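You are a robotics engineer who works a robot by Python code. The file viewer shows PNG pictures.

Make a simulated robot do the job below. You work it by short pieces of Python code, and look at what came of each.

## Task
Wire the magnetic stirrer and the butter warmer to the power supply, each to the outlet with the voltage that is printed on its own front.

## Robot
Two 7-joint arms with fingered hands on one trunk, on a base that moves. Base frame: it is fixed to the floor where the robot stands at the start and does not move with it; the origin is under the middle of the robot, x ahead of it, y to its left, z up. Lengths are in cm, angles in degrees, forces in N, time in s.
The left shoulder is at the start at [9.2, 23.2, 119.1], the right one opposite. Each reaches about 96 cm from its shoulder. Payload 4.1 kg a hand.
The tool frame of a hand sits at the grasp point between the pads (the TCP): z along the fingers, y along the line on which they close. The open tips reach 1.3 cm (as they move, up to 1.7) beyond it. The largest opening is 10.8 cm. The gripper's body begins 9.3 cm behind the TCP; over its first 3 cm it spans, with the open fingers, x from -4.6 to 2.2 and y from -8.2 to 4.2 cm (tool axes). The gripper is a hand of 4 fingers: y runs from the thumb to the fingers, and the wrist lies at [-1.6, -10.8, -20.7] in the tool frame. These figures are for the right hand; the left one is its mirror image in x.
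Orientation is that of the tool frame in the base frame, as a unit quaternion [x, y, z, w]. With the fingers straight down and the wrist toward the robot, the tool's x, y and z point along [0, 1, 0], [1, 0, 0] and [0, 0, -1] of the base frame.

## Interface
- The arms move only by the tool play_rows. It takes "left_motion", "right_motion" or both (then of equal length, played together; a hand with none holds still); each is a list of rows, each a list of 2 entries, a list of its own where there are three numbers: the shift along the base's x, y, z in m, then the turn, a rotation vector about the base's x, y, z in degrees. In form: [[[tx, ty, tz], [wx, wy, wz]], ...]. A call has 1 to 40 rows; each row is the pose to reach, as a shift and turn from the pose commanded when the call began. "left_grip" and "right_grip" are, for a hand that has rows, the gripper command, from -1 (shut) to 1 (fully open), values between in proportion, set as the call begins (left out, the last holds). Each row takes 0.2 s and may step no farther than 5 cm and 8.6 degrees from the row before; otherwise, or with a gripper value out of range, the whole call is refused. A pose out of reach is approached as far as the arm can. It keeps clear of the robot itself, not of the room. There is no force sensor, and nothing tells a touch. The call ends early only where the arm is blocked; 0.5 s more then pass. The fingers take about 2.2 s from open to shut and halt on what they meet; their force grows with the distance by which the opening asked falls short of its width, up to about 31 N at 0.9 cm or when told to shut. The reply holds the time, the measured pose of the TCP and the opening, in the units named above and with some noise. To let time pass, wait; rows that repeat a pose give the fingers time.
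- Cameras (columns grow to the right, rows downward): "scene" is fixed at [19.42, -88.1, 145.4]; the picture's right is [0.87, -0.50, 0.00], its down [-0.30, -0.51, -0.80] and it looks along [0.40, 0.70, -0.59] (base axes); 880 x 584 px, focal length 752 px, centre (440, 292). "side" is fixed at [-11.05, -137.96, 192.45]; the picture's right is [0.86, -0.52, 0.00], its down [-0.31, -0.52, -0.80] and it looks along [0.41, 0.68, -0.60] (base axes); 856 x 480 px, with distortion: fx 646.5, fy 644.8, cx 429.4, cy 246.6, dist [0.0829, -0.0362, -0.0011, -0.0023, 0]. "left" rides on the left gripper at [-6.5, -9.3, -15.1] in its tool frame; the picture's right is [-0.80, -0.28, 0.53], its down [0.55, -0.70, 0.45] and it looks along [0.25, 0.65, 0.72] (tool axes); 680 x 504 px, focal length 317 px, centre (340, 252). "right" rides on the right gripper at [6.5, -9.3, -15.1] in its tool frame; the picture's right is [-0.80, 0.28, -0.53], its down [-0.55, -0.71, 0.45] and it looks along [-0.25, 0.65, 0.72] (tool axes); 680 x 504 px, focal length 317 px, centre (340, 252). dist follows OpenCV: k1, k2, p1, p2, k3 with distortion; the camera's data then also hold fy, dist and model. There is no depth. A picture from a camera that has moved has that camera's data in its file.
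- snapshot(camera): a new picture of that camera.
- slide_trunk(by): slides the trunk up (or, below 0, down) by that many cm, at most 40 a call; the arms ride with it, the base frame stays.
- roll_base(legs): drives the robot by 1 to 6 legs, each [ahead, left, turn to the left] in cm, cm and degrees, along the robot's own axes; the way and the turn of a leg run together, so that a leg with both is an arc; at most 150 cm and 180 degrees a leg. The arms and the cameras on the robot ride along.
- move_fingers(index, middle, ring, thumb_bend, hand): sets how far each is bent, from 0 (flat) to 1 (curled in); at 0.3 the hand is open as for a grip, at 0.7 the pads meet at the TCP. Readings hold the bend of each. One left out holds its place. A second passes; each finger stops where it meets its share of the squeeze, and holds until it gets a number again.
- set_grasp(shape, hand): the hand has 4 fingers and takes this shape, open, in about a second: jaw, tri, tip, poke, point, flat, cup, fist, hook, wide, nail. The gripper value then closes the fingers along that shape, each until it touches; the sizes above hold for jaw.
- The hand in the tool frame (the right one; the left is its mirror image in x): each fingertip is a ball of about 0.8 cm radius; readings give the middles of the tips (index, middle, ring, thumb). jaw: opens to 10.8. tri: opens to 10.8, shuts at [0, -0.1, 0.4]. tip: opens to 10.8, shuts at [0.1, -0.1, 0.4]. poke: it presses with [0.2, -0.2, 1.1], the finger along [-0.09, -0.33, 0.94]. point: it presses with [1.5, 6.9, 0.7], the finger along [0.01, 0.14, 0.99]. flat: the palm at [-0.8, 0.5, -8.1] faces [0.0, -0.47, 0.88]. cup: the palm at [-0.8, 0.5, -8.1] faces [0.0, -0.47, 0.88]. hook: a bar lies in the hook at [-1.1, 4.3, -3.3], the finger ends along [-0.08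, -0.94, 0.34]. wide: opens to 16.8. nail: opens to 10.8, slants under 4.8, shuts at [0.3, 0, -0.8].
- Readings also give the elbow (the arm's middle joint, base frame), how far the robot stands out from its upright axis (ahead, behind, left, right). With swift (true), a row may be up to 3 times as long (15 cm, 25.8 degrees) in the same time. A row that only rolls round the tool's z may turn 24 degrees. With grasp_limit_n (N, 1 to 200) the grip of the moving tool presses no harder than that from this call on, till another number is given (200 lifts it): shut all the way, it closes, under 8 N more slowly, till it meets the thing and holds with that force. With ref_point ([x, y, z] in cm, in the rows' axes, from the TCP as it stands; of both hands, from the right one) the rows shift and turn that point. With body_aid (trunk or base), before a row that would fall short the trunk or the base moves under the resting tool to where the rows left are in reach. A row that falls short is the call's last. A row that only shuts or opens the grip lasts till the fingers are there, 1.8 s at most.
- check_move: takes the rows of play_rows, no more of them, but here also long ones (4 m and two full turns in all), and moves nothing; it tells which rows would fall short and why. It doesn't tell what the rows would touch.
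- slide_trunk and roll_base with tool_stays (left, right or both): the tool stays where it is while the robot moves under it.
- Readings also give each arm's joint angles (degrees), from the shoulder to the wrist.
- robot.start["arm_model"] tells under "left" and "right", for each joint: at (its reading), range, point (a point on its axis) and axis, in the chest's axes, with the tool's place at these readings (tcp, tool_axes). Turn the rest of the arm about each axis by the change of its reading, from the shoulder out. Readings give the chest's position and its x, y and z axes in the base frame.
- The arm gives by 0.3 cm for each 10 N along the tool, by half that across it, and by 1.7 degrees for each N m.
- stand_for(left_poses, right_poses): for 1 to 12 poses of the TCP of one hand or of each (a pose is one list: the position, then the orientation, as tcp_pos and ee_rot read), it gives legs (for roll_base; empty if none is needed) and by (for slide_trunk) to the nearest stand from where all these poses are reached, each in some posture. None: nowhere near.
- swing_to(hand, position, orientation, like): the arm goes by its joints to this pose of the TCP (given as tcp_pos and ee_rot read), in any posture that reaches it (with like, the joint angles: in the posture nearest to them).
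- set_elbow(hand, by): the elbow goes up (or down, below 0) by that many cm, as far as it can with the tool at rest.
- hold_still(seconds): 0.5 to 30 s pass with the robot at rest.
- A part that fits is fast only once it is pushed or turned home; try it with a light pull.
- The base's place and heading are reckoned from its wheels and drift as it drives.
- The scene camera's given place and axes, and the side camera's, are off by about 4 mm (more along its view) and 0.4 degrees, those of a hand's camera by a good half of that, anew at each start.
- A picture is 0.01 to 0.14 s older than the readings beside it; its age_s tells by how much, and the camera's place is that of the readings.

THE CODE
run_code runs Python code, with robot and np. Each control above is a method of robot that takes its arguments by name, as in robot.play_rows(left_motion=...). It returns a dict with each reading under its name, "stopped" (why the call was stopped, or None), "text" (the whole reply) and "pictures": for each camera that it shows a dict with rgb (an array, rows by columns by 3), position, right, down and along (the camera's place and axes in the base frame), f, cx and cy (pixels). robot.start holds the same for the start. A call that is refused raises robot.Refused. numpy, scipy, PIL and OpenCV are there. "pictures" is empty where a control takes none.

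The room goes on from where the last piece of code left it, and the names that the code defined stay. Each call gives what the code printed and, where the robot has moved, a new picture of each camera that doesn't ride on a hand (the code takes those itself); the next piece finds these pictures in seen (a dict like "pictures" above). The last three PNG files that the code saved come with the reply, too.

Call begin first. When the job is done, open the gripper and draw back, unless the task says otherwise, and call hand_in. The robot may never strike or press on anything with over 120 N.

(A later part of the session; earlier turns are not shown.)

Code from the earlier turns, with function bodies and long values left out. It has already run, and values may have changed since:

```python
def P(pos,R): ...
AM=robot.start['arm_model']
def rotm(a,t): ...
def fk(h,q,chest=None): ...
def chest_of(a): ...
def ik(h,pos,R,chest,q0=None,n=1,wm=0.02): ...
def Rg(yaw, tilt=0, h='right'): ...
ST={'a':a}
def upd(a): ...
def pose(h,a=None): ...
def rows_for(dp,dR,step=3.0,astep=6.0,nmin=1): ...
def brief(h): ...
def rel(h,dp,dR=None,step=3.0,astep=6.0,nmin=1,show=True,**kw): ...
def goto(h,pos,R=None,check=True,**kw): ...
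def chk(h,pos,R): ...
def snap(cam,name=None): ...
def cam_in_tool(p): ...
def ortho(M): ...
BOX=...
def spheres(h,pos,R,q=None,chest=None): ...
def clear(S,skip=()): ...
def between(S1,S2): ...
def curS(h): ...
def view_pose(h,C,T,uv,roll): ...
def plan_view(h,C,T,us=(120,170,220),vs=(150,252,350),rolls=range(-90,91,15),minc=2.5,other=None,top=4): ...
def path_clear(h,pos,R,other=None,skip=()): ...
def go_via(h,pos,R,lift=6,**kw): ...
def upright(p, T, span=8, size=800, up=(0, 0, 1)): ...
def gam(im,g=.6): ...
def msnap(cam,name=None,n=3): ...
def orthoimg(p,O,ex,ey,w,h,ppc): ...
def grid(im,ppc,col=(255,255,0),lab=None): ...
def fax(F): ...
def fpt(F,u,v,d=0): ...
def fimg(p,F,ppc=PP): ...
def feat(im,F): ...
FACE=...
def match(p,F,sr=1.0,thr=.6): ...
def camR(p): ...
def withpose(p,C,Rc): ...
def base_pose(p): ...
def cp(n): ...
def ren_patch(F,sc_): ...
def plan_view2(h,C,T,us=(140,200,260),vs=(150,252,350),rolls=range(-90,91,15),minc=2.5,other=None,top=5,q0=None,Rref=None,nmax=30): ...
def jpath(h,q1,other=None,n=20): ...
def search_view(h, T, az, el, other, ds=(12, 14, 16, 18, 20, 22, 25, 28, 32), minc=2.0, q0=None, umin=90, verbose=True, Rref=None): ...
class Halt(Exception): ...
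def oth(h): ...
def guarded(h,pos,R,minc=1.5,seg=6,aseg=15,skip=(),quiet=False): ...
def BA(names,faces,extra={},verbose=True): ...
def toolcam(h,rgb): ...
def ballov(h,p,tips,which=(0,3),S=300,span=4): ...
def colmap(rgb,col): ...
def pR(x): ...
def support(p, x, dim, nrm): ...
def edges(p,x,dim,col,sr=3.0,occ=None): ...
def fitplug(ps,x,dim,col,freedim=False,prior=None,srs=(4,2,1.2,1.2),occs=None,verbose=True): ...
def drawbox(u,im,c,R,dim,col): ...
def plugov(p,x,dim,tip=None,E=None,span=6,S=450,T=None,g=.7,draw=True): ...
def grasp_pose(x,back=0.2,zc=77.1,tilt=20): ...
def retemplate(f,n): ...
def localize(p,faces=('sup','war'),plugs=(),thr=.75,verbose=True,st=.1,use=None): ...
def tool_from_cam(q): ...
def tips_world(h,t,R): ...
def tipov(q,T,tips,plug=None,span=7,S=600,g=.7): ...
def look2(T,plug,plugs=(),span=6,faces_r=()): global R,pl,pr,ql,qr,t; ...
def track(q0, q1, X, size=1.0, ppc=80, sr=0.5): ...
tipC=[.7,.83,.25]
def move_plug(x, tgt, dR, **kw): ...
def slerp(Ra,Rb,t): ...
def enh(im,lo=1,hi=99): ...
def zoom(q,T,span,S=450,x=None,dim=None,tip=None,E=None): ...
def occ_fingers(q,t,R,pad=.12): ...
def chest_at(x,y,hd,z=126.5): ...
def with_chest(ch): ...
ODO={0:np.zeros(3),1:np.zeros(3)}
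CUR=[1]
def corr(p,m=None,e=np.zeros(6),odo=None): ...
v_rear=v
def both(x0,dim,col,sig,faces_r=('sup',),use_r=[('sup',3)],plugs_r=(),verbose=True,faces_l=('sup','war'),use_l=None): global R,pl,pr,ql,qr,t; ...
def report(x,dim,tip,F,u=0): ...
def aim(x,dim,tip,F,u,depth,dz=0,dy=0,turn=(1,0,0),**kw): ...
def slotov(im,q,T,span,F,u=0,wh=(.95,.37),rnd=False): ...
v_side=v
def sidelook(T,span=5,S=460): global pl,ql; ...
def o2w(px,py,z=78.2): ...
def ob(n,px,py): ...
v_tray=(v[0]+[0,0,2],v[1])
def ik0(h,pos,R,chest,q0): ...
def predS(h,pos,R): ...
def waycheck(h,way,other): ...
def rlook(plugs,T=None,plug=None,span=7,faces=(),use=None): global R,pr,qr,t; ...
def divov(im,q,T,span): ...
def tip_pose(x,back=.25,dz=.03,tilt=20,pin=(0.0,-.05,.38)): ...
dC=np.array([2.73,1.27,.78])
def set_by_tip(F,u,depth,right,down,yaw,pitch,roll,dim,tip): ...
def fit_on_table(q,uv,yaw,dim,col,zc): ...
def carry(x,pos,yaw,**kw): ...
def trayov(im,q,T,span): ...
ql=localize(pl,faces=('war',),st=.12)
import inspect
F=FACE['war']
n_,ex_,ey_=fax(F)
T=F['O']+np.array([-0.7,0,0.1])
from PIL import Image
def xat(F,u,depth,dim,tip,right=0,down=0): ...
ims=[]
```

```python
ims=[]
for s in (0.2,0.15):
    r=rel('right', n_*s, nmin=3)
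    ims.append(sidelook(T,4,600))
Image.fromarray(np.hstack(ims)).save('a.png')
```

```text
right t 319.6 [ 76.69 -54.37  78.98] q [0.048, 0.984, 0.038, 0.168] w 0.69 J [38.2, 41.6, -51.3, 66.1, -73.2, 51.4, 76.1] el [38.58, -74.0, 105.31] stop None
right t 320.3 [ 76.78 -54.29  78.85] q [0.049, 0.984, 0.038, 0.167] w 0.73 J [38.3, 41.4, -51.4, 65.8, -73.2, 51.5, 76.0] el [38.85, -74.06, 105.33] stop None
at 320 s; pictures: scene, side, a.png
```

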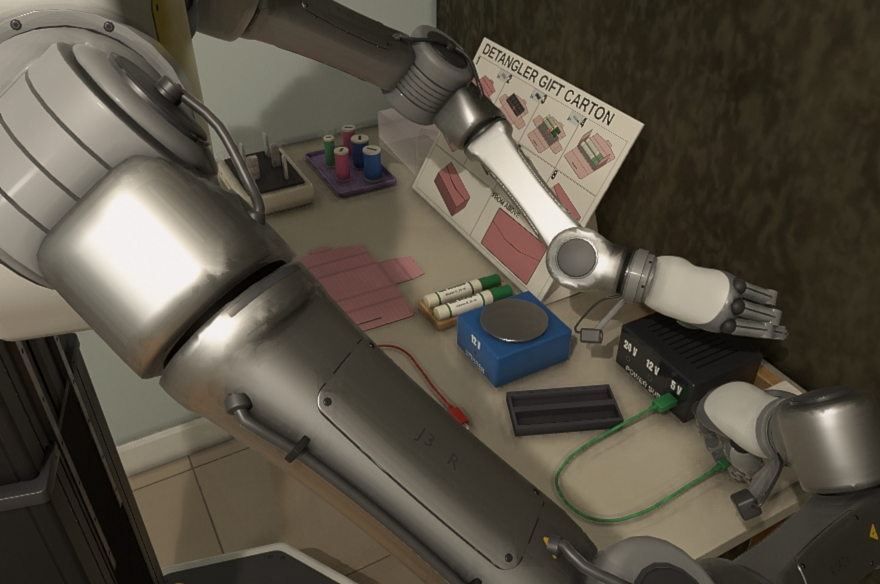

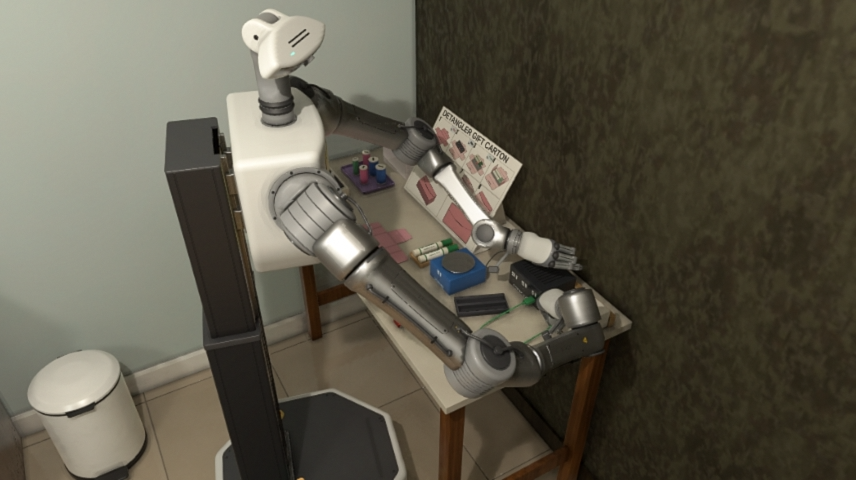

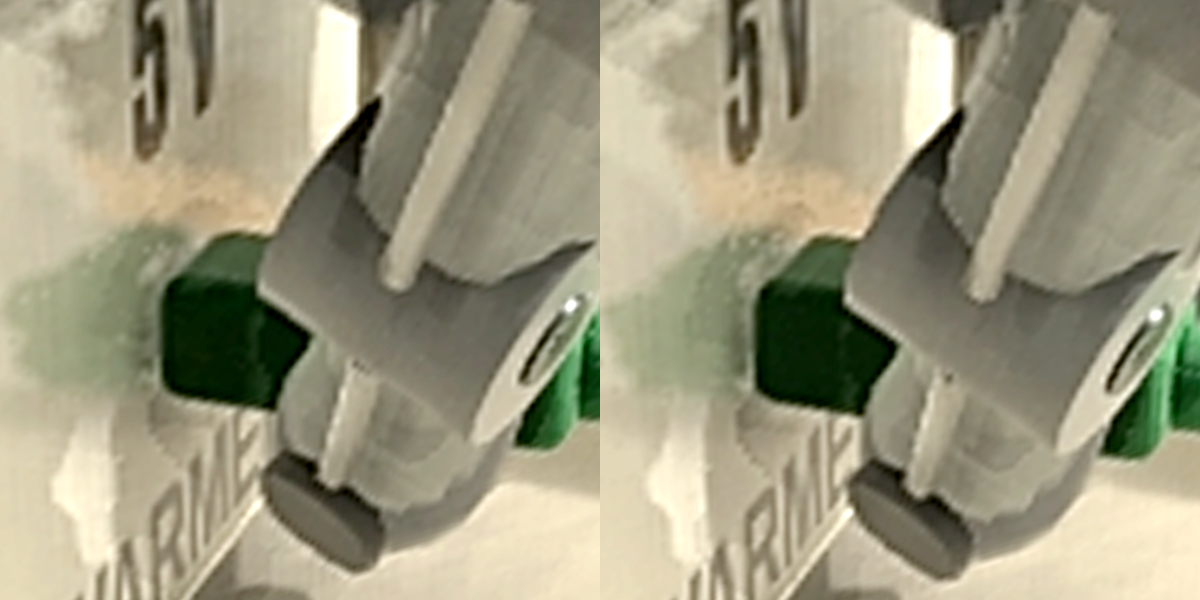

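```python
ims=[]
for s in (-0.4,-0.2):
    r=rel('right', n_*s, nmin=3)
    ims.append(sidelook(T,4,600))
Image.fromarray(np.hstack(ims)).save('a.png')
```

```text
right t 321.4 [ 76.67 -54.33  78.95] q [0.048, 0.984, 0.037, 0.168] w 0.77 J [38.1, 41.8, -51.4, 66.5, -73.3, 51.3, 76.2] el [38.24, -74.2, 105.08] stop None
right t 322.5 [ 76.62 -54.3   78.95] q [0.047, 0.984, 0.037, 0.169] w 0.76 J [37.9, 41.9, -51.4, 67.0, -73.5, 51.0, 76.4] el [38.63, -74.36, 105.14] stop None
at 322 s; pictures: scene, side, a.png
```

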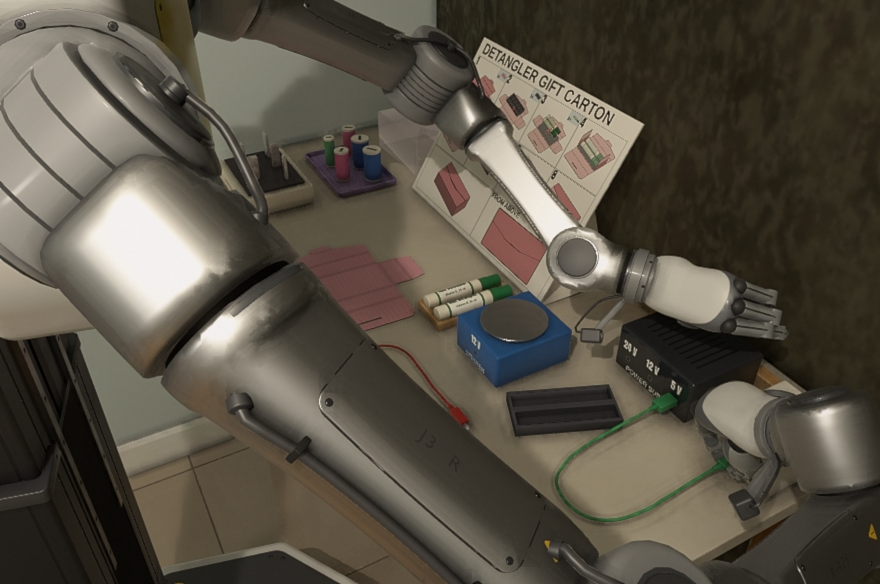

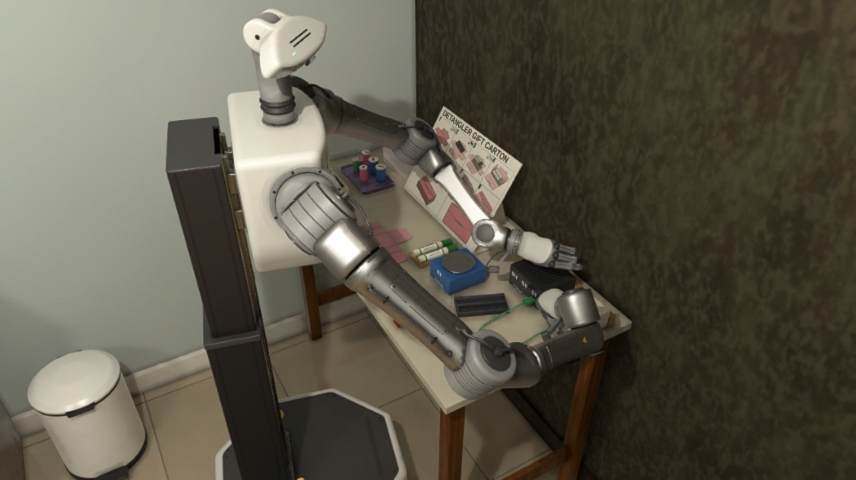

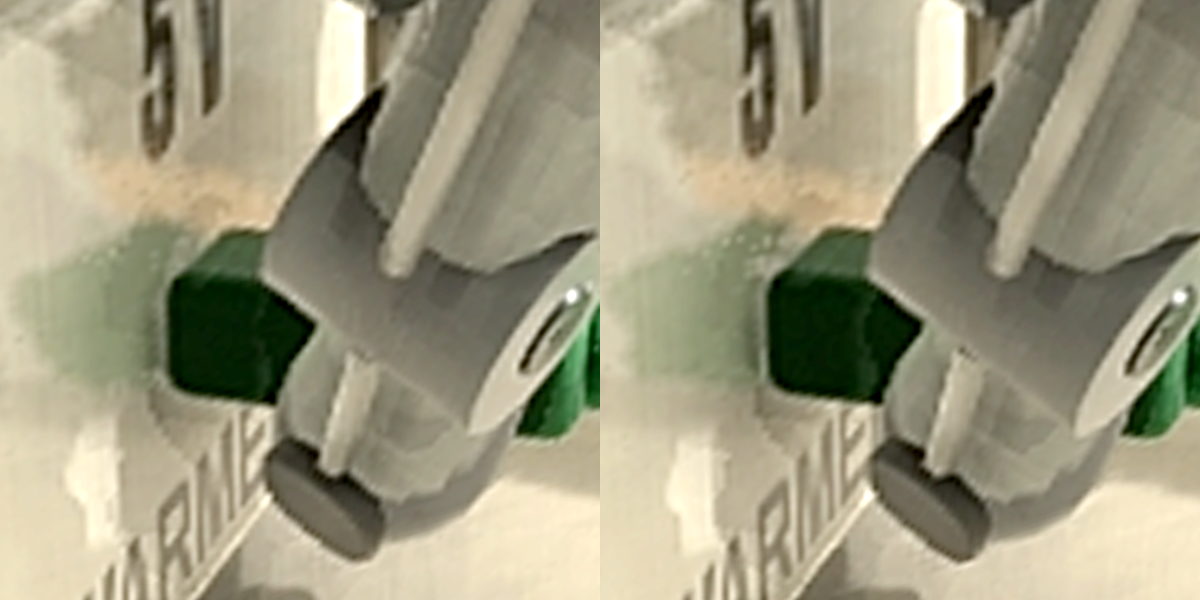

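```python
r=rel('right',[0,0,0],nmin=5,grip=-0.5)
ims=[sidelook(T,5,600)]
r=rel('right',[-0.5,0,2.5],step=0.8)
r=rel('right',[-1.5,0,3],step=1.5)
ims.append(sidelook(T,5,600))
Image.fromarray(np.hstack(ims)).save('a.png')
```

```text
right t 324.6 [ 76.68 -54.34  78.93] q [0.05, 0.983, 0.037, 0.171] w 2.84 J [37.9, 41.9, -51.3, 67.0, -73.5, 50.9, 76.4] el [38.63, -74.36, 105.14] stop None
right t 325.8 [ 76.27 -54.27  81.54] q [0.048, 0.983, 0.037, 0.171] w 2.84 J [38.7, 44.5, -51.4, 71.3, -74.0, 51.1, 80.2] el [37.85, -75.54, 106.75] stop None
right t 326.8 [ 74.65 -54.52  84.45] q [0.049, 0.983, 0.037, 0.17] w 2.84 J [38.8, 48.6, -51.1, 78.1, -74.6, 51.0, 85.1] el [36.77, -77.36, 108.26] stop None
at 327 s; pictures: scene, side, a.png
```

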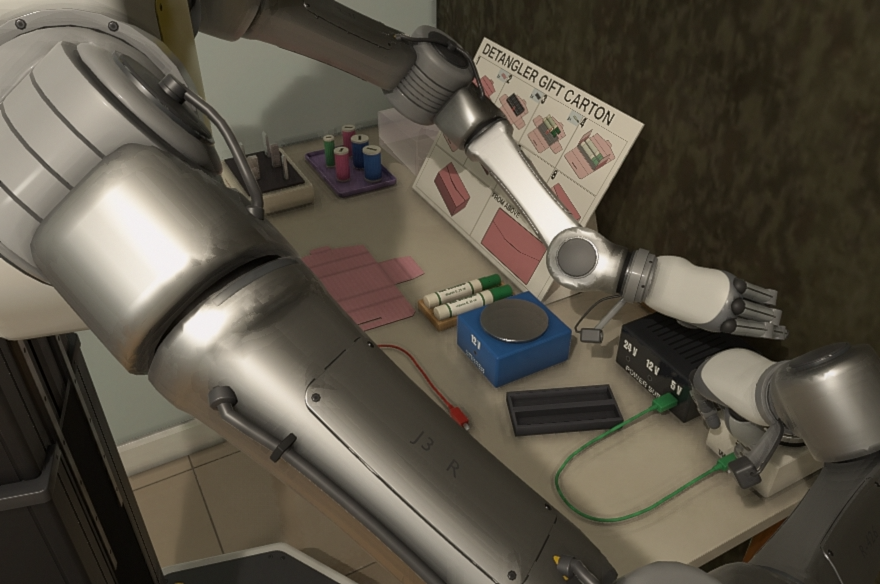

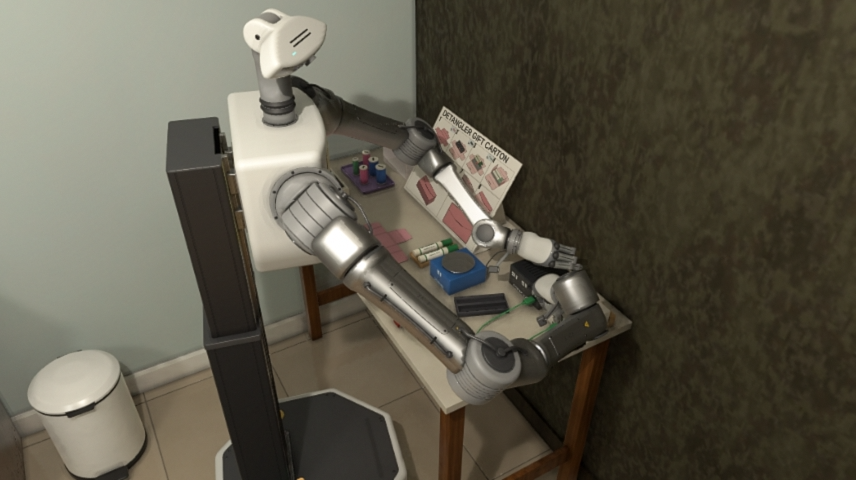

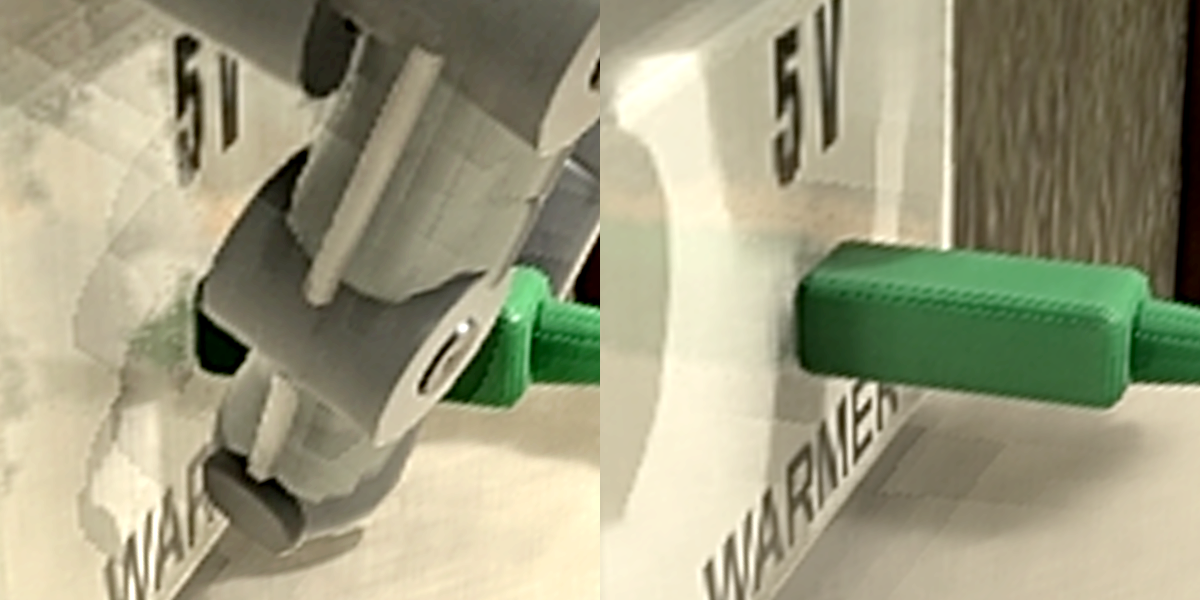

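```python
p=msnap('left','WC1')
q=localize(p,faces=('war',),use=[('war',0),('war',2),('war',3)])
print(type(q))
if isinstance(q,tuple): q=q[0]
x=xat(F,0,0.7,dC,tipC)
im=zoom(q,T,5,700,x=x,dim=dC,tip=tipC)
raw=upright(q,T,30,700)
Image.fromarray(np.hstack([im,gam(raw['rgb'] if isinstance(raw,dict) else raw,0.7)])).save('a.png')
print(q['position'], clear(curS('left')))
```

```text
left e [ 0.039  0.021  0.049 -0.005 -0.008  0.005] [('war', 0, 0.97, 0.0), ('war', 2, 0.78, 0.1)] []
<class 'dict'>
[ 72.703 -36.509  85.995] (np.float64(3.5), 'supply', 2)
at 327 s; pictures: a.png
```

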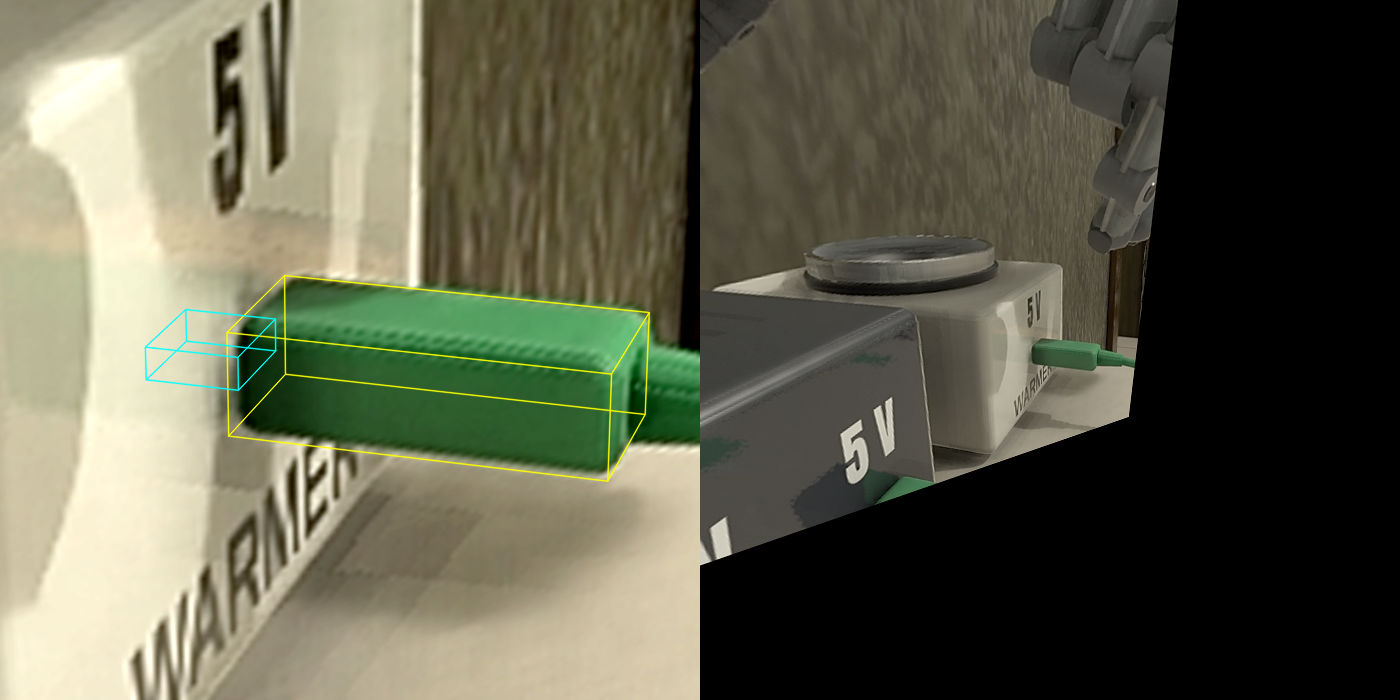

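```python
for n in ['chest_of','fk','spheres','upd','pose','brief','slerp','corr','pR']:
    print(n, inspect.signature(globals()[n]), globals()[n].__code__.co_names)
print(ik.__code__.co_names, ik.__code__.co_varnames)
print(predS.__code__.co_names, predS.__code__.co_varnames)
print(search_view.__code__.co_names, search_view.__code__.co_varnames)
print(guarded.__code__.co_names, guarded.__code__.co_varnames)
print(BOX)
print({k:(v if k not in('pictures','text') else None) for k,v in ST['a'].items()})
print(v_rear, v_side, v_tray)
```

```text
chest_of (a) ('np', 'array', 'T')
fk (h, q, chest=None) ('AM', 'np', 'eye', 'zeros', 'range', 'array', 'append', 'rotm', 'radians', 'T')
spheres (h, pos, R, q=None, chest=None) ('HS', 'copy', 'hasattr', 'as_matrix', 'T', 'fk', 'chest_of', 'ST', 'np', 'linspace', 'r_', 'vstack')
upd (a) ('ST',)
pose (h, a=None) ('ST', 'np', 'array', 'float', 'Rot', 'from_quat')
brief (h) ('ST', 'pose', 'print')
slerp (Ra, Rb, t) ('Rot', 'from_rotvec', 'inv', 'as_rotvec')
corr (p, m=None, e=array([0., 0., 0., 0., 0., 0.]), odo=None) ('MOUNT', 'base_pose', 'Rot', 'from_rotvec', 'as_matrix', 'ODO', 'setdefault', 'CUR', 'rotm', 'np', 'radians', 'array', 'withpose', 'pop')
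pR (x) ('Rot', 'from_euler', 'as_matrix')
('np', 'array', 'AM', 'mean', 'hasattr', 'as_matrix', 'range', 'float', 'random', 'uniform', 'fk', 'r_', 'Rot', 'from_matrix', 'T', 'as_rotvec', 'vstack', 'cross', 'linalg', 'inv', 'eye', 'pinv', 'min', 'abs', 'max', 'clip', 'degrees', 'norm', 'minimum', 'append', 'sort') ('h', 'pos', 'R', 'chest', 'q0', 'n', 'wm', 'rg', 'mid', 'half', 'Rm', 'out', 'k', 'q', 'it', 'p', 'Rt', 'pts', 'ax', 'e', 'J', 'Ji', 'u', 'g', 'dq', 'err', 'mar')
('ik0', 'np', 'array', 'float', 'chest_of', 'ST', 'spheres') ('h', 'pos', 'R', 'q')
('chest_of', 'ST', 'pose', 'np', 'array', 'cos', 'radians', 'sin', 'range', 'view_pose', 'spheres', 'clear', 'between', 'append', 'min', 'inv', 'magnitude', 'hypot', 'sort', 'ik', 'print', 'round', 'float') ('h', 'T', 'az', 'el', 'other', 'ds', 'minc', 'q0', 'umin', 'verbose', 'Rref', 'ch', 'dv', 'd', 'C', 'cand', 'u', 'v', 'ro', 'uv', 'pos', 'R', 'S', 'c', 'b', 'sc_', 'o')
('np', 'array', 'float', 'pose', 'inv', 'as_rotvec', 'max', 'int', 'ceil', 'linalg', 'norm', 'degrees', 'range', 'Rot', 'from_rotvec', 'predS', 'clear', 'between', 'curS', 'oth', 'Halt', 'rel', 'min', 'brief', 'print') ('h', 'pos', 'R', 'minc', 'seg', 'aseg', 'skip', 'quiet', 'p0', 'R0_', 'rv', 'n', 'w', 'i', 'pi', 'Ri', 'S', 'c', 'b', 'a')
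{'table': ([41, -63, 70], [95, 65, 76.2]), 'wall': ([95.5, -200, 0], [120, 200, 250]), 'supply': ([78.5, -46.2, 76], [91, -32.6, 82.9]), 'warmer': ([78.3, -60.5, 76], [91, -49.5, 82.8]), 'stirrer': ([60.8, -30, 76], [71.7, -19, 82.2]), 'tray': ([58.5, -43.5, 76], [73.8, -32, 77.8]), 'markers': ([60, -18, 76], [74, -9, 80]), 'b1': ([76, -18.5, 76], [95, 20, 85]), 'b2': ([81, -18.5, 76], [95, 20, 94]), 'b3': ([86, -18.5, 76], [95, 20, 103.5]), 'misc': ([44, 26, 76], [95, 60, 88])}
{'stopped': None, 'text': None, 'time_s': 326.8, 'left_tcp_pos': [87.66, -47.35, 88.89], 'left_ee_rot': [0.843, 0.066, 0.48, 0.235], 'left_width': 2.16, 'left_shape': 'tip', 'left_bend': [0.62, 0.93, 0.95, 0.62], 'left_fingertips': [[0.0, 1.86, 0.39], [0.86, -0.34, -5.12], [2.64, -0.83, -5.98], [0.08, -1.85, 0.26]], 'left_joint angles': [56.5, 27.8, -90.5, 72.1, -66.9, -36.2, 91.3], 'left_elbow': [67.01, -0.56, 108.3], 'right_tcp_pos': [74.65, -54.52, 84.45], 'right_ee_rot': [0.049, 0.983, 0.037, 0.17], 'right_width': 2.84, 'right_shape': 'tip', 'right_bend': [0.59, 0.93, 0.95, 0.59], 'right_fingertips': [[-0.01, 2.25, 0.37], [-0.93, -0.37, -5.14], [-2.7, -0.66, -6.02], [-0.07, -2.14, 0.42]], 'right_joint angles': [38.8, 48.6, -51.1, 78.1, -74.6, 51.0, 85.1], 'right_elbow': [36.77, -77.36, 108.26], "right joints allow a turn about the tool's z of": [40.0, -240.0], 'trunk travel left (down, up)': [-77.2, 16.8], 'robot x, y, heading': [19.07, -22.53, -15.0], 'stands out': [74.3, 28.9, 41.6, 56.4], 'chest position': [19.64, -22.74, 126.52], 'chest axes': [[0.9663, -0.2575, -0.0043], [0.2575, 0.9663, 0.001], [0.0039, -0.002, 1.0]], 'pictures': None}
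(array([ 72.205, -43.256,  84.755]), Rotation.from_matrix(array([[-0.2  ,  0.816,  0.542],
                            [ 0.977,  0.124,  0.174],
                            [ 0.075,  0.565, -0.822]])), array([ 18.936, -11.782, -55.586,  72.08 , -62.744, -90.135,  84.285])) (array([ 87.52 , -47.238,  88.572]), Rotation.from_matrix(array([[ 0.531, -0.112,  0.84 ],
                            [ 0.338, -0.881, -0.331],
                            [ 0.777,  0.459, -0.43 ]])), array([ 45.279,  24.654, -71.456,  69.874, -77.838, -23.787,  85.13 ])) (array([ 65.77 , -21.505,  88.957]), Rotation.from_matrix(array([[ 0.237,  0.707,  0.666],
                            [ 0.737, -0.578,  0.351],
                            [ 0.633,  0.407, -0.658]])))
at 327 s; pictures: none, as the robot has not moved
```

```python
from scipy.spatial.transform import Rotation as Rot
ch=chest_of(ST['a']); print(ch)
o=ik('right',np.array([76,-39.3,79]),Rg(89,20),ch,q0=ST['a']['right_joint angles'])
print(o)
print(AM['right'].keys() if isinstance(AM['right'],dict) else type(AM['right']))
print(robot.start['arm_model']['right'])
```

```text
(array([ 19.64, -22.74, 126.52]), array([[ 0.966,  0.258,  0.004],
       [-0.258,  0.966, -0.002],
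       [-0.004,  0.001,  1.   ]]))
[(np.float64(59.020442239967046), array([ 50.298,  36.02 , -71.681,  75.418, -83.441,  37.415,  99.018]), array([ 45.757, -70.463, 108.132]))]
dict_keys(['at', 'range', 'point', 'axis', 'slides', 'tcp', 'tool_axes'])
{'at': [11.81, 144.87, -49.78, 122.59, -4.93, 13.3, 129.61], 'range': [[-66.0, 170.0], [-23.0, 147.0], [-147.0, 147.0], [2.0, 144.0], [-164.0, 164.0], [-115.0, 115.0], [-172.0, 172.0]], 'point': [[6.61, -16.35, 0.08], [7.05, -23.69, 0.14], [5.58, -30.33, 9.4], [4.54, -47.65, 30.07], [12.95, -52.07, 24.48], [32.8, -51.93, 12.14], [36.14, -51.94, 7.77]], 'axis': [[-0.001, -0.9548, 0.2973], [-0.9782, -0.0609, -0.1988], [-0.1279, -0.5777, 0.8062], [0.641, 0.5721, 0.5116], [0.7065, -0.1794, -0.6846], [0.6129, 0.6387, 0.4652], [0.6062, -0.0025, -0.7953]], 'slides': [False, False, False, False, False, False, False], 'tcp': [43.74, -50.37, -8.5], 'tool_axes': [[0.0004, 1.0, -0.0028], [1.0, -0.0003, 0.0055], [0.0055, -0.0028, -1.0]]}
at 327 s; pictures: none, as the robot has not moved
```

```python
def chest_at(x,y,hd,z=126.5):
    R=Rot.from_euler('z',hd,degrees=True).as_matrix()
    return (np.array([x,y,z])+R@np.array([0.6,0,0]),R)
P={'r2':([44.7,-32,77.4],Rg(10,20)),'r1':([54.4,-32,77.4],Rg(10,20)),'r1b':([53,-30,77.4],Rg(45,20)),'stir':([58.5,-25.3,79],Rg(90,20)),'sup':([76,-39.3,79],Rg(89,20))}
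q0=[38,42,-51,67,-73,51,76]
for st in [(19,-22.5,-15),(10,-20,-15),(10,-15,0),(5,-15,0),(10,-10,0),(5,-10,-15),(10,-10,-15),(10,-10,-30),(5,-20,0),(0,-15,0),(0,-20,-15),(12,-5,-30)]:
    for z in (126.5,):
        ch=chest_at(*st,z); s=''
        for k,(p_,R_) in P.items():
            o=ik('right',np.array(p_),R_,ch,q0=q0,n=3)
            s+=f' {k}:'+(f'{o[0][0]:.0f}' if o else '-')
        print(st,z,s)
```

```text
(19, -22.5, -15) 126.5  r2:25 r1:8 r1b:22 stir:30 sup:59
(10, -20, -15) 126.5  r2:28 r1:- r1b:29 stir:45 sup:49
(10, -15, 0) 126.5  r2:19 r1:23 r1b:18 stir:41 sup:67
(5, -15, 0) 126.5  r2:22 r1:9 r1b:24 stir:49 sup:52
(10, -10, 0) 126.5  r2:15 r1:- r1b:18 stir:41 sup:61
(5, -10, -15) 126.5  r2:24 r1:- r1b:30 stir:61 sup:21
(10, -10, -15) 126.5  r2:21 r1:32 r1b:24 stir:52 sup:54
(10, -10, -30) 126.5  r2:26 r1:32 r1b:32 stir:47 sup:29
(5, -20, 0) 126.5  r2:26 r1:31 r1b:26 stir:45 sup:54
(0, -15, 0) 126.5  r2:27 r1:- r1b:29 stir:57 sup:33
(0, -20, -15) 126.5  r2:28 r1:33 r1b:37 stir:46 sup:-
(12, -5, -30) 126.5  r2:24 r1:36 r1b:14 stir:54 sup:33
at 327 s; pictures: none, as the robot has not moved
```

```python
def pathmar(h,poses,ch,q0,n=6,show=False):
    q=np.array(q0,float); res=[]
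    o=ik(h,np.array(poses[0][0],float),poses[0][1],ch,q0=q)
    if not o: return None
    q=o[0][1]; res.append((o[0][0],q,o[0][2]))
    for (pa,Ra),(pb,Rb) in zip(poses[:-1],poses[1:]):
        m=999
        for t in np.linspace(0,1,n+1)[1:]:
            o=ik(h,np.array(pa)*(1-t)+np.array(pb)*t,slerp(Ra,Rb,t),ch,q0=q)
            if not o: res.append((-1,q,None)); return res
            q=o[0][1]; m=min(m,o[0][0])
        res.append((m,q,o[0][2]))
    return res
for st in [(19,-22.5,-15),(10,-20,-15),(10,-25,-15),(10,-25,0),(5,-20,0),(5,-25,0),(10,-10,-15),(10,-15,-25),(5,-20,-10),(3,-25,-5)]:
    ch=chest_at(*st)
    res=pathmar('right',[P['sup'],P['stir'],P['r1'],P['r2']],ch,q0)
    print(st,[round(float(r[0])) for r in res] if res else None, np.round(res[-1][1]) if res else '', np.round(res[-1][2]) if res and res[-1][2] is not None else '')
```

```text
(19, -22.5, -15) [59, 29, -1] [  -4.    7.  -32.  117. -161.   72.  128.] 
(10, -20, -15) [49, 45, -1] [  12.   11.  -32.  104. -153.   68.  133.] 
(10, -25, -15) [46, 39, -1] [  13.    6.  -36.  102. -158.   68.  138.] 
(10, -25, 0) [67, 31, -1] [   1.    7.  -20.  113. -161.   71.  133.] 
(5, -20, 0) [53, 45, -1] [   6.   14.  -16.  107. -152.   68.  132.] 
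(5, -25, 0) [54, 38, -1] [   9.   10.  -21.  105. -158.   69.  136.] 
(10, -10, -15) [43, 52, -1] [   4.   12.  -18.  109. -154.   69.  131.] 
(10, -15, -25) [30, 41, -1] [  12.    7.  -33.  103. -158.   68.  137.] 
(5, -20, -10) [39, 50, -1] [  16.   13.  -28.   99. -151.   66.  134.] 
(3, -25, -5) [40, 46, -1] [  16.   10.  -27.   98. -155.   66.  138.]
at 327 s; pictures: none, as the robot has not moved
```

```python
for tilt in (20,12):
  for z in (126.5,116.5,106.5):
    for st in [(10,-20,-15),(5,-20,0),(10,-10,-15),(10,0,-30),(5,-10,-15)]:
        ch=chest_at(*st,z)
        PP=[([76,-39.3,79],Rg(89,tilt)),([58.5,-25.3,79],Rg(90,tilt)),([54.4,-32,77.4],Rg(10,tilt)),([44.7,-32,77.4],Rg(10,tilt))]
        res=pathmar('right',PP,ch,q0,n=4)
        print(tilt,z,st,[round(float(r[0])) for r in res] if res else None, np.round(res[-1][1]) if res else '', np.round(res[-1][2]) if res and res[-1][2] is not None else '')
ch=chest_at(5,-20,0)
for o in ik('right',np.array([44.7,-32,77.4]),Rg(10,20),ch,q0=q0,n=8): print(o)
```

```text
20 126.5 (10, -20, -15) [49, 45, -1] [  17.   14.  -35.  101. -146.   66.  131.] 
20 126.5 (5, -20, 0) [53, 45, -1] [  10.   18.  -20.  104. -145.   66.  129.] 
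20 126.5 (10, -10, -15) [43, 52, -1] [   4.   12.  -18.  109. -154.   69.  131.] 
20 126.5 (10, 0, -30) None  
20 126.5 (5, -10, -15) [20, 44, -1] [  12.   14.  -20.  101. -152.   66.  134.] 
20 116.5 (10, -20, -15) [57, 41, -1] [  15.    7.  -28.  120. -163.   86.  149.] 
20 116.5 (5, -20, 0) [65, 39, -1] [  10.   11.  -13.  122. -163.   87.  148.] 
20 116.5 (10, -10, -15) [57, 41, -1] [  12.   16.  -17.  120. -151.   84.  142.] 
20 116.5 (10, 0, -30) [13, 44, -1] [  18.   13.  -19.  113. -156.   82.  147.] 
20 116.5 (5, -10, -15) [40, 51, -1] [  19.   17.  -19.  112. -149.   81.  143.] 
20 106.5 (10, -20, -15) [63, 30, -1] [  29.    9.  -27.  126. -156.  102.  160.] 
20 106.5 (5, -20, 0) [65, 29, -1] [  24.   16.  -12.  129. -155.  103.  159.] 
20 106.5 (10, -10, -15) [58, 35, -1] [  21.   12.  -14.  133. -163.  107.  162.] 
20 106.5 (10, 0, -30) [29, 50, -1] [  30.   16.  -18.  119. -150.   95.  156.] 
20 106.5 (5, -10, -15) [49, 44, -1] [  27.   13.  -15.  124. -162.  102.  163.] 
12 126.5 (10, -20, -15) [40, 46, -1] [   9.    7.  -26.  105. -158.   73.  143.] 
12 126.5 (5, -20, 0) [45, 43, -1] [   4.    9.  -11.  108. -157.   73.  142.] 
12 126.5 (10, -10, -15) [33, 52, -1] [  -1.    4.  -10.  112. -164.   74.  143.] 
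12 126.5 (10, 0, -30) None  
12 126.5 (5, -10, -15) None  
12 116.5 (10, -20, -15) [54, 35, -1] [  17.    8.  -26.  116. -155.   88.  152.] 
12 116.5 (5, -20, 0) [58, 33, -1] [  12.   12.  -10.  119. -154.   89.  151.] 
12 116.5 (10, -10, -15) [49, 46, -1] [   8.    8.  -11.  123. -162.   91.  153.] 
12 116.5 (10, 0, -30) None  
12 116.5 (5, -10, -15) [27, 49, -1] [  15.    9.  -12.  115. -161.   88.  155.] 
12 106.5 (10, -20, -15) [57, 33, 5, -1] [  82.   35. -103.  143.   30.  -93.  104.] 
12 106.5 (5, -20, 0) [58, 33, -1] [  25.   16.   -9.  125. -148.  103.  162.] 
12 106.5 (10, -10, -15) [51, 39, -1] [  22.   12.   -9.  130. -155.  107.  164.] 
12 106.5 (10, 0, -30) [11, 43, 3, 3] [  16.   11.   -7.  137. -158.  111.  164.] [ 14. -37.  71.]
12 106.5 (5, -10, -15) [38, 49, -1] [  27.   12.  -10.  121. -155.  103.  164.] 
(np.float64(26.276639335398215), array([-12.259,   7.054, -46.632, 117.723, -37.505, -80.59 ,  24.173]), array([  6.073, -46.07 ,  88.716]))
(np.float64(26.266173026557368), array([-12.19 ,   7.147, -46.707, 117.734, -37.464, -80.66 ,  24.285]), array([  6.114, -46.131,  88.714]))
(np.float64(26.265542832376653), array([-12.186,   7.153, -46.711, 117.734, -37.462, -80.664,  24.291]), array([  6.116, -46.135,  88.714]))
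(np.float64(26.216220450797707), array([-11.865,   7.589, -47.064, 117.784, -37.266, -80.99 ,  24.813]), array([  6.308, -46.422,  88.705]))
(np.float64(7.531858902993003), array([-26.903, -15.468, -13.895, 129.079, 155.628,  64.669, 157.281]), array([ -0.331, -32.147,  92.022]))
at 327 s; pictures: none, as the robot has not moved
```

```python
qB=[-12,7,-46,117,-37,-80,24]
for z in (126.5,133,116.5):
    for st in [(19,-22.5,-15),(10,-20,-15),(10,-20,0),(5,-20,0),(10,-10,-15),(10,-15,-25),(15,-15,-15)]:
        ch=chest_at(*st,z)
        res=pathmar('right',[P['r2'],P['r1'],P['stir'],P['sup']],ch,qB,n=8)
        print(z,st,[round(float(r[0])) for r in res] if res else None, *[np.round(r[1]) for r in (res[0],res[-1])] if res else '', np.round(res[0][2]) if res else '')
```

```text
126.5 (19, -22.5, -15) [25, 25, 22, 24] [-22.  10. -67. 119. -49. -77.  26.] [ 41.  33. -61.  98.  65. -49. -51.] [  6. -47.  91.]
126.5 (10, -20, -15) [29, 28, 31, 37] [-10.   6. -59. 115. -38. -79.  22.] [ 48.  25. -55.  76.  78. -52. -69.] [  5. -45.  89.]
126.5 (10, -20, 0) [23, 23, 23, 26] [-19.   9. -51. 121. -42. -80.  26.] [ 36.  45. -50.  92.  75. -46. -59.] [  6. -47.  90.]
126.5 (5, -20, 0) [26, 27, 28, 34] [-12.   7. -47. 118. -37. -81.  25.] [ 40.  38. -45.  79.  79. -51. -68.] [  6. -46.  89.]
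126.5 (10, -10, -15) [21, 22, 27, 34] [-11.  16. -50. 123. -28. -75.  17.] [ 46.  30. -46.  71.  84. -59. -83.] [  3. -42.  90.]
126.5 (10, -15, -25) [28, 30, 34, 37] [ -5.   9. -60. 116. -30. -78.  17.] [ 55.  14. -54.  59.  85. -57. -84.] [  4. -42.  88.]
126.5 (15, -15, -15) [20, 21, 22, 27] [-17.  14. -57. 124. -38. -76.  20.] [ 43.  35. -54.  88.  78. -52. -68.] [  4. -43.  90.]
133 (19, -22.5, -15) [35, 31, 32, 34] [-18.  13. -68. 109. -49. -72.  37.] [ 37.  28. -60.  89.  65. -46. -60.] [  7. -50.  97.]
133 (10, -20, -15) [33, 32, 35, 42] [ -8.  10. -62. 106. -38. -72.  33.] [ 46.  19. -54.  64.  79. -50. -79.] [  6. -48.  95.]
133 (10, -20, 0) [33, 34, 33, 36] [-16.  14. -53. 111. -42. -74.  39.] [ 33.  38. -48.  82.  75. -45. -68.] [  8. -50.  96.]
133 (5, -20, 0) [36, 35, 39, 43] [-10.  13. -50. 108. -37. -74.  37.] [ 38.  31. -43.  68.  78. -50. -78.] [  7. -50.  95.]
133 (10, -10, -15) [32, 33, 37, 43] [ -9.  21. -54. 112. -29. -67.  29.] [ 45.  23. -43.  57.  83. -58. -94.] [  4. -45.  97.]
133 (10, -15, -25) [36, 33, 36, 28] [ -3.  13. -63. 106. -31. -69.  27.] [  55.    5.  -50.   39.   87.  -55. -100.] [  4. -45.  95.]
133 (15, -15, -15) [31, 32, 32, 36] [-14.  19. -60. 113. -39. -69.  33.] [ 39.  29. -53.  77.  78. -50. -77.] [  5. -47.  97.]
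116.5 (19, -22.5, -15) [12, 13, 8, 13] [-27.  -1. -68. 132. -54. -86.   7.] [ 50.  40. -62. 109.  69. -51. -41.] [  6. -39.  82.]
116.5 (10, -20, -15) [17, 18, 18, 25] [-12.  -5. -57. 127. -41. -91.   4.] [ 55.  33. -56.  88.  80. -55. -58.] [  7. -38.  79.]
116.5 (10, -20, 0) [10, 11, 9, 15] [-19.  -3. -49. 134. -46. -91.   7.] [ 43.  53. -51. 103.  78. -49. -49.] [  7. -39.  80.]
116.5 (5, -20, 0) [14, 15, 15, 23] [-11.  -4. -44. 130. -41. -93.   6.] [ 46.  47. -48.  91.  82. -54. -57.] [  8. -39.  79.]
116.5 (10, -10, -15) [8, 9, 13, 23] [-11.   3. -44. 136. -29. -91.  -3.] [ 51.  38. -48.  83.  88. -61. -71.] [  6. -33.  79.]
116.5 (10, -15, -25) [17, 18, 21, 32] [ -6.  -2. -57. 127. -32. -92.   1.] [ 60.  21. -55.  73.  86. -60. -71.] [  6. -35.  78.]
116.5 (15, -15, -15) [7, 8, 8, 16] [-20.   1. -55. 137. -41. -88.  -1.] [ 50.  42. -55.  99.  81. -54. -57.] [  5. -35.  80.]
at 327 s; pictures: none, as the robot has not moved
```

```python
pr,Rr=pose('right')
guarded('right',[70,-56,94],Rr)
pl_,Rl=pose('left')
way=[(np.array([86,-42,92.]),slerp(Rl,v_tray[1],0.15)),(np.array([76,-35,93.]),slerp(Rl,v_tray[1],0.55)),(np.array([66,-21.5,93.]),v_tray[1])]
print(waycheck('left',way,curS('right')))
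```

```text
right t 328.5 [ 70.13 -55.79  94.08] q [0.049, 0.983, 0.036, 0.172] w 2.84 J [38.8, 60.1, -46.6, 94.2, -73.9, 53.8, 95.9] el [33.05, -81.51, 113.54] stop None
  min clearance 3.9 now (np.float64(12.6), 'warmer', 1) 7.2
[ 86. -42.  92.] (np.float64(3.8), 'stirrer', 18) 7.2 margin 51 [ 54.  34. -89.  88. -51. -46.  75.] elbow [ 67.   4. 109.]
[ 76. -35.  93.] (np.float64(5.7), 'stirrer', 18) 7.7 margin 33 [ 44.  33. -89. 111. -38. -81.  56.] elbow [ 63.   6. 103.]
[ 66.  -21.5  93. ] (np.float64(8.4), 'stirrer', 2) 10.9 margin 5 [  28.   33.  -86.  128.  -46. -110.   50.] elbow [55. 10. 97.]
None
at 328 s; pictures: scene, side
```

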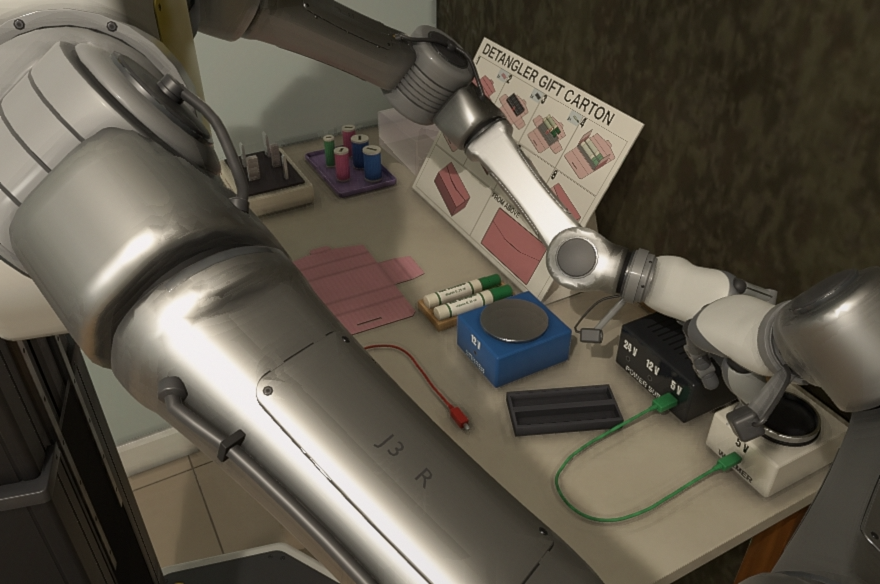

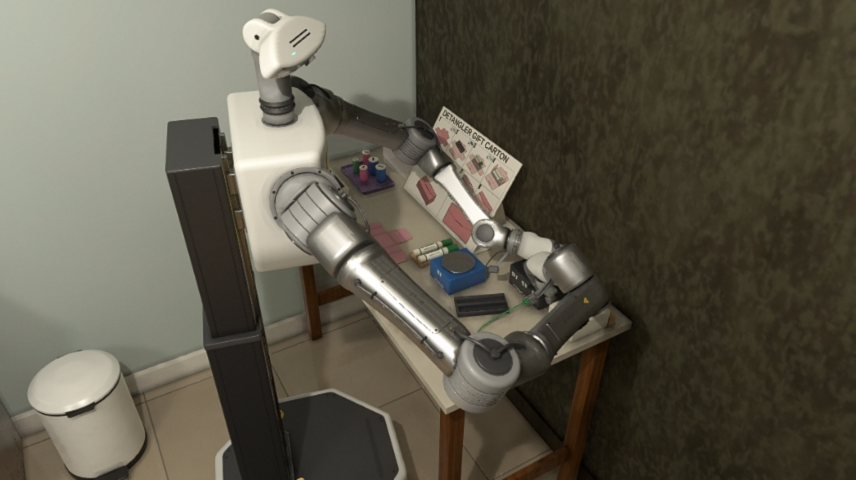

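```python
for p_,R_ in way[:2]: guarded('left',p_,R_)
a=robot.roll_base(legs=[[-9,0,0]]); upd(a); print(a['stopped'],a['robot x, y, heading'],a['chest position'])
brief('left');brief('right')
```

```text
left t 330.7 [ 85.92 -42.07  92.16] q [0.845, 0.129, 0.476, 0.207] w 2.16 J [54.0, 34.8, -89.6, 88.9, -50.9, -46.0, 74.7] el [66.81, 4.48, 109.04] stop None
  min clearance 4.2 now (np.float64(5.4), 'stirrer', 18) 8.2
left t 333.5 [ 75.97 -34.83  92.97] q [0.833, 0.289, 0.457, 0.117] w 2.16 J [44.3, 33.2, -89.2, 112.0, -38.6, -80.9, 56.4] el [62.85, 5.85, 103.45] stop None
  min clearance 6.3 now (np.float64(8.4), 'supply', 1) 9.5
None [10.68, -19.81, -15.2] [10.95, -20.57, 126.63]
left t 335.3 [ 67.42 -32.54  92.7 ] q [0.834, 0.288, 0.456, 0.117] w 2.16 J [44.3, 33.1, -89.2, 111.9, -38.6, -80.9, 56.4] el [53.92, 8.33, 103.49] stop None
right t 335.3 [ 61.51 -53.6   93.89] q [0.049, 0.984, 0.038, 0.17] w 2.84 J [38.8, 59.9, -46.7, 93.9, -73.8, 53.9, 95.6] el [24.43, -79.25, 113.41] stop None
at 335 s; pictures: scene, side
```

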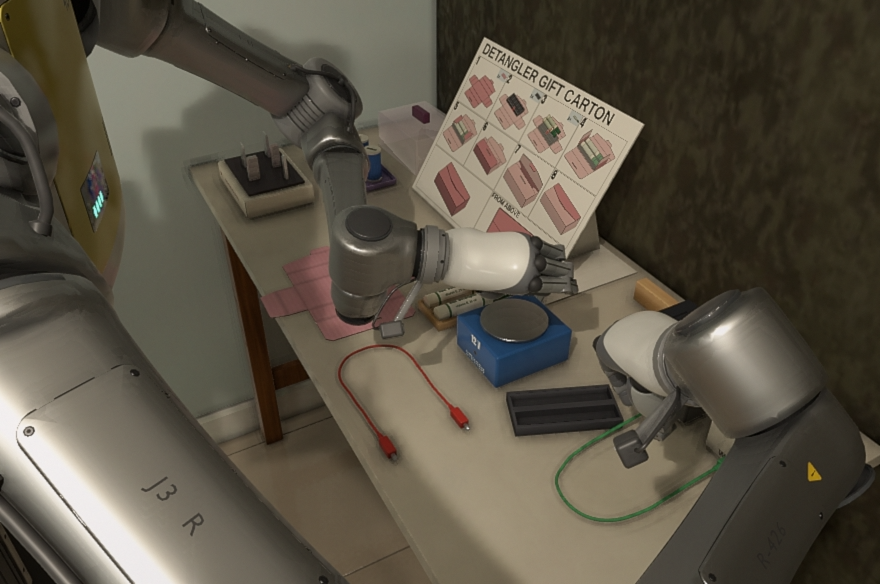

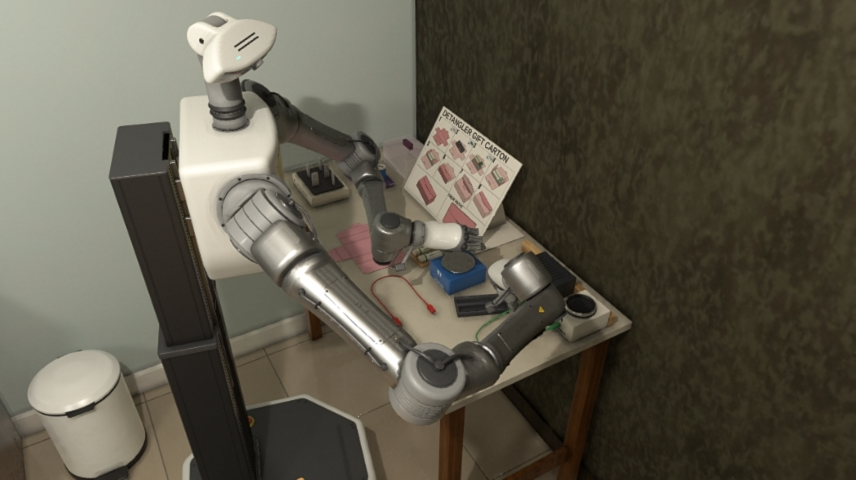

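```python
pl=msnap('left','B_l'); pr_=msnap('right','B_r')
print(pl['position'],pr_['position'])
Image.fromarray(np.hstack([gam(pl['rgb'].astype(np.uint8),0.7),gam(pr_['rgb'].astype(np.uint8),0.7)])).save('a.png')
try:
    q=localize(pr_,faces=('sup','war'))
    q=localize(pl,faces=('sup','war'))
except Exception as e: print('err',e)
print(ODO,CUR)
```

```text
[ 48.65 -29.73  92.33] [ 49.6  -62.91 105.24]
err can't multiply sequence by non-int of type 'numpy.float64'
{0: array([0., 0., 0.]), 1: array([0., 0., 0.])} [1]
at 335 s; pictures: a.png
```

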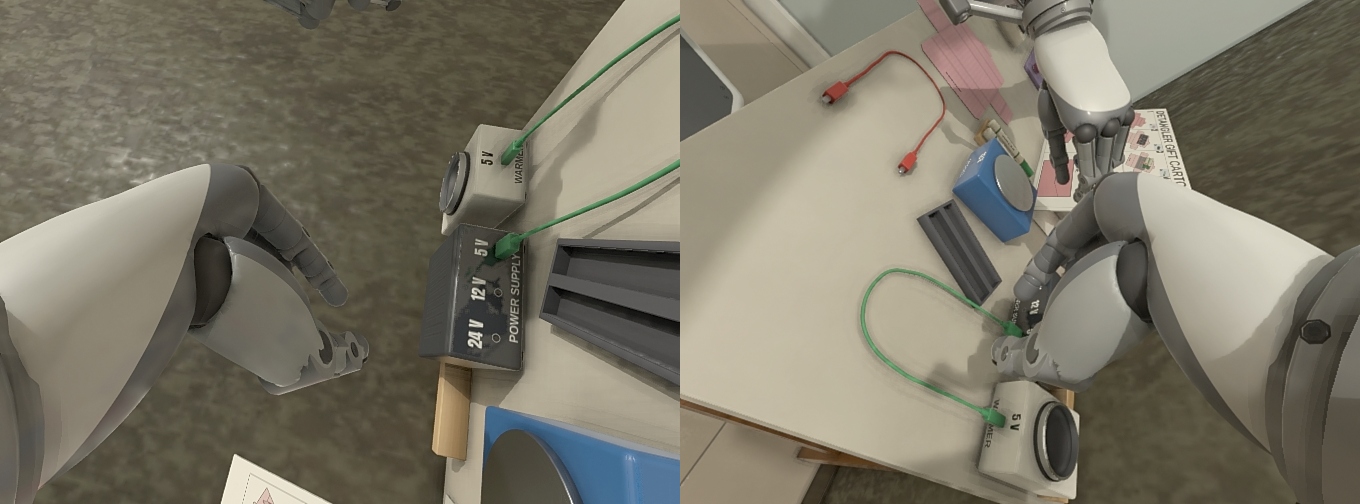

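```python
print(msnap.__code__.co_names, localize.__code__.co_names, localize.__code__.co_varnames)
print(list(pl.keys()))
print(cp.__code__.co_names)
q=localize(pl,faces=('sup','war'),st=0.3)
print(q['position']-pl['position'])
for f in ('sup','war'):
    print(f,match(pl,FACE[f],sr=1.0))
```

```text
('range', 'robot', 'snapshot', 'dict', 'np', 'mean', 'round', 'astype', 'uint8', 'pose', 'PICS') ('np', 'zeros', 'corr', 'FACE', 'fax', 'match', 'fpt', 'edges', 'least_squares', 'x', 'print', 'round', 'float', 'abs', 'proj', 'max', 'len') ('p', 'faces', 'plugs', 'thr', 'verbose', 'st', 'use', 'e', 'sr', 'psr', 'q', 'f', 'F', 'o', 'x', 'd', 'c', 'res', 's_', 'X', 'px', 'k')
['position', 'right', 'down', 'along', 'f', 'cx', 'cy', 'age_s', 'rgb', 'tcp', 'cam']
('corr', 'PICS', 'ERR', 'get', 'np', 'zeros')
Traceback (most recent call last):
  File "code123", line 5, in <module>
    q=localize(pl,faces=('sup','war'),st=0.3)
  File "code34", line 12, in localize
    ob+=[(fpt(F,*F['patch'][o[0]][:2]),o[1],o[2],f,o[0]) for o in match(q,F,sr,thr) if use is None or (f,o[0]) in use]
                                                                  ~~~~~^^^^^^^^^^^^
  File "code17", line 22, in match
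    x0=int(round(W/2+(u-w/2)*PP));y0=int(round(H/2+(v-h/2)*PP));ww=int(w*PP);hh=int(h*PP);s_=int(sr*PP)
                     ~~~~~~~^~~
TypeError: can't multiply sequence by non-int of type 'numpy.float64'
at 335 s; pictures: none, as the robot has not moved
```

```python
PP=50
import types,builtins,dis
used=set()
def gl(code):
    s={i.argval for i in dis.get_instructions(code) if i.opname in('LOAD_GLOBAL','STORE_GLOBAL')}
    for c in code.co_consts:
        if isinstance(c,types.CodeType): s|=gl(c)
    return s
U={}
for n,f in list(globals().items()):
    if isinstance(f,types.FunctionType) and f.__globals__ is globals():
        for g in gl(f.__code__):
            if g in globals() and not isinstance(globals()[g],(types.FunctionType,types.ModuleType,type)): U.setdefault(g,[]).append(n)
for k,v in U.items(): print(k,type(globals()[k]).__name__,v[:6])
```

```text
S0 dict ['sc']
R0 dict ['rc']
L0 dict ['lc']
AM dict ['fk', 'ik', 'waycheck', 'ik0']
ST dict ['upd', 'pose', 'brief', 'spheres', 'curS', 'plan_view']
robot Robot ['rel', 'chk', 'snap', 'msnap']
PICS dict ['snap', 'msnap', 'BA', 'cp', 'toolcam']
HS ndarray ['spheres']
BOX dict ['clear']
CT dict ['view_pose', 'base_pose', 'toolcam']
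PP int ['match']
CUR list ['corr']
ODO dict ['corr']
MOUNT dict ['corr', 'BA', 'toolcam']
OBS dict ['BA']
PRI ndarray ['BA']
ERR dict ['BA', 'cp']
FACE dict ['BA', 'retemplate', 'localize']
SG ndarray ['support', 'edges', 'drawbox']
RR_ float ['support', 'edges']
EDG list ['drawbox']
PIN ndarray ['grasp_pose']
pl dict ['look2', 'both', 'sidelook']
t ndarray ['look2', 'both', 'report', 'rlook']
R Rotation ['look2', 'both', 'rlook']
pr ndarray ['look2', 'both', 'rlook']
ql dict ['look2', 'both', 'sidelook']
qr dict ['look2', 'both', 'rlook']
a0 dict ['with_chest']
DIV0 ndarray ['divov', 'trayov']
DIVd ndarray ['divov', 'trayov']
NL ndarray ['trayov']
at 335 s; pictures: none, as the robot has not moved
```

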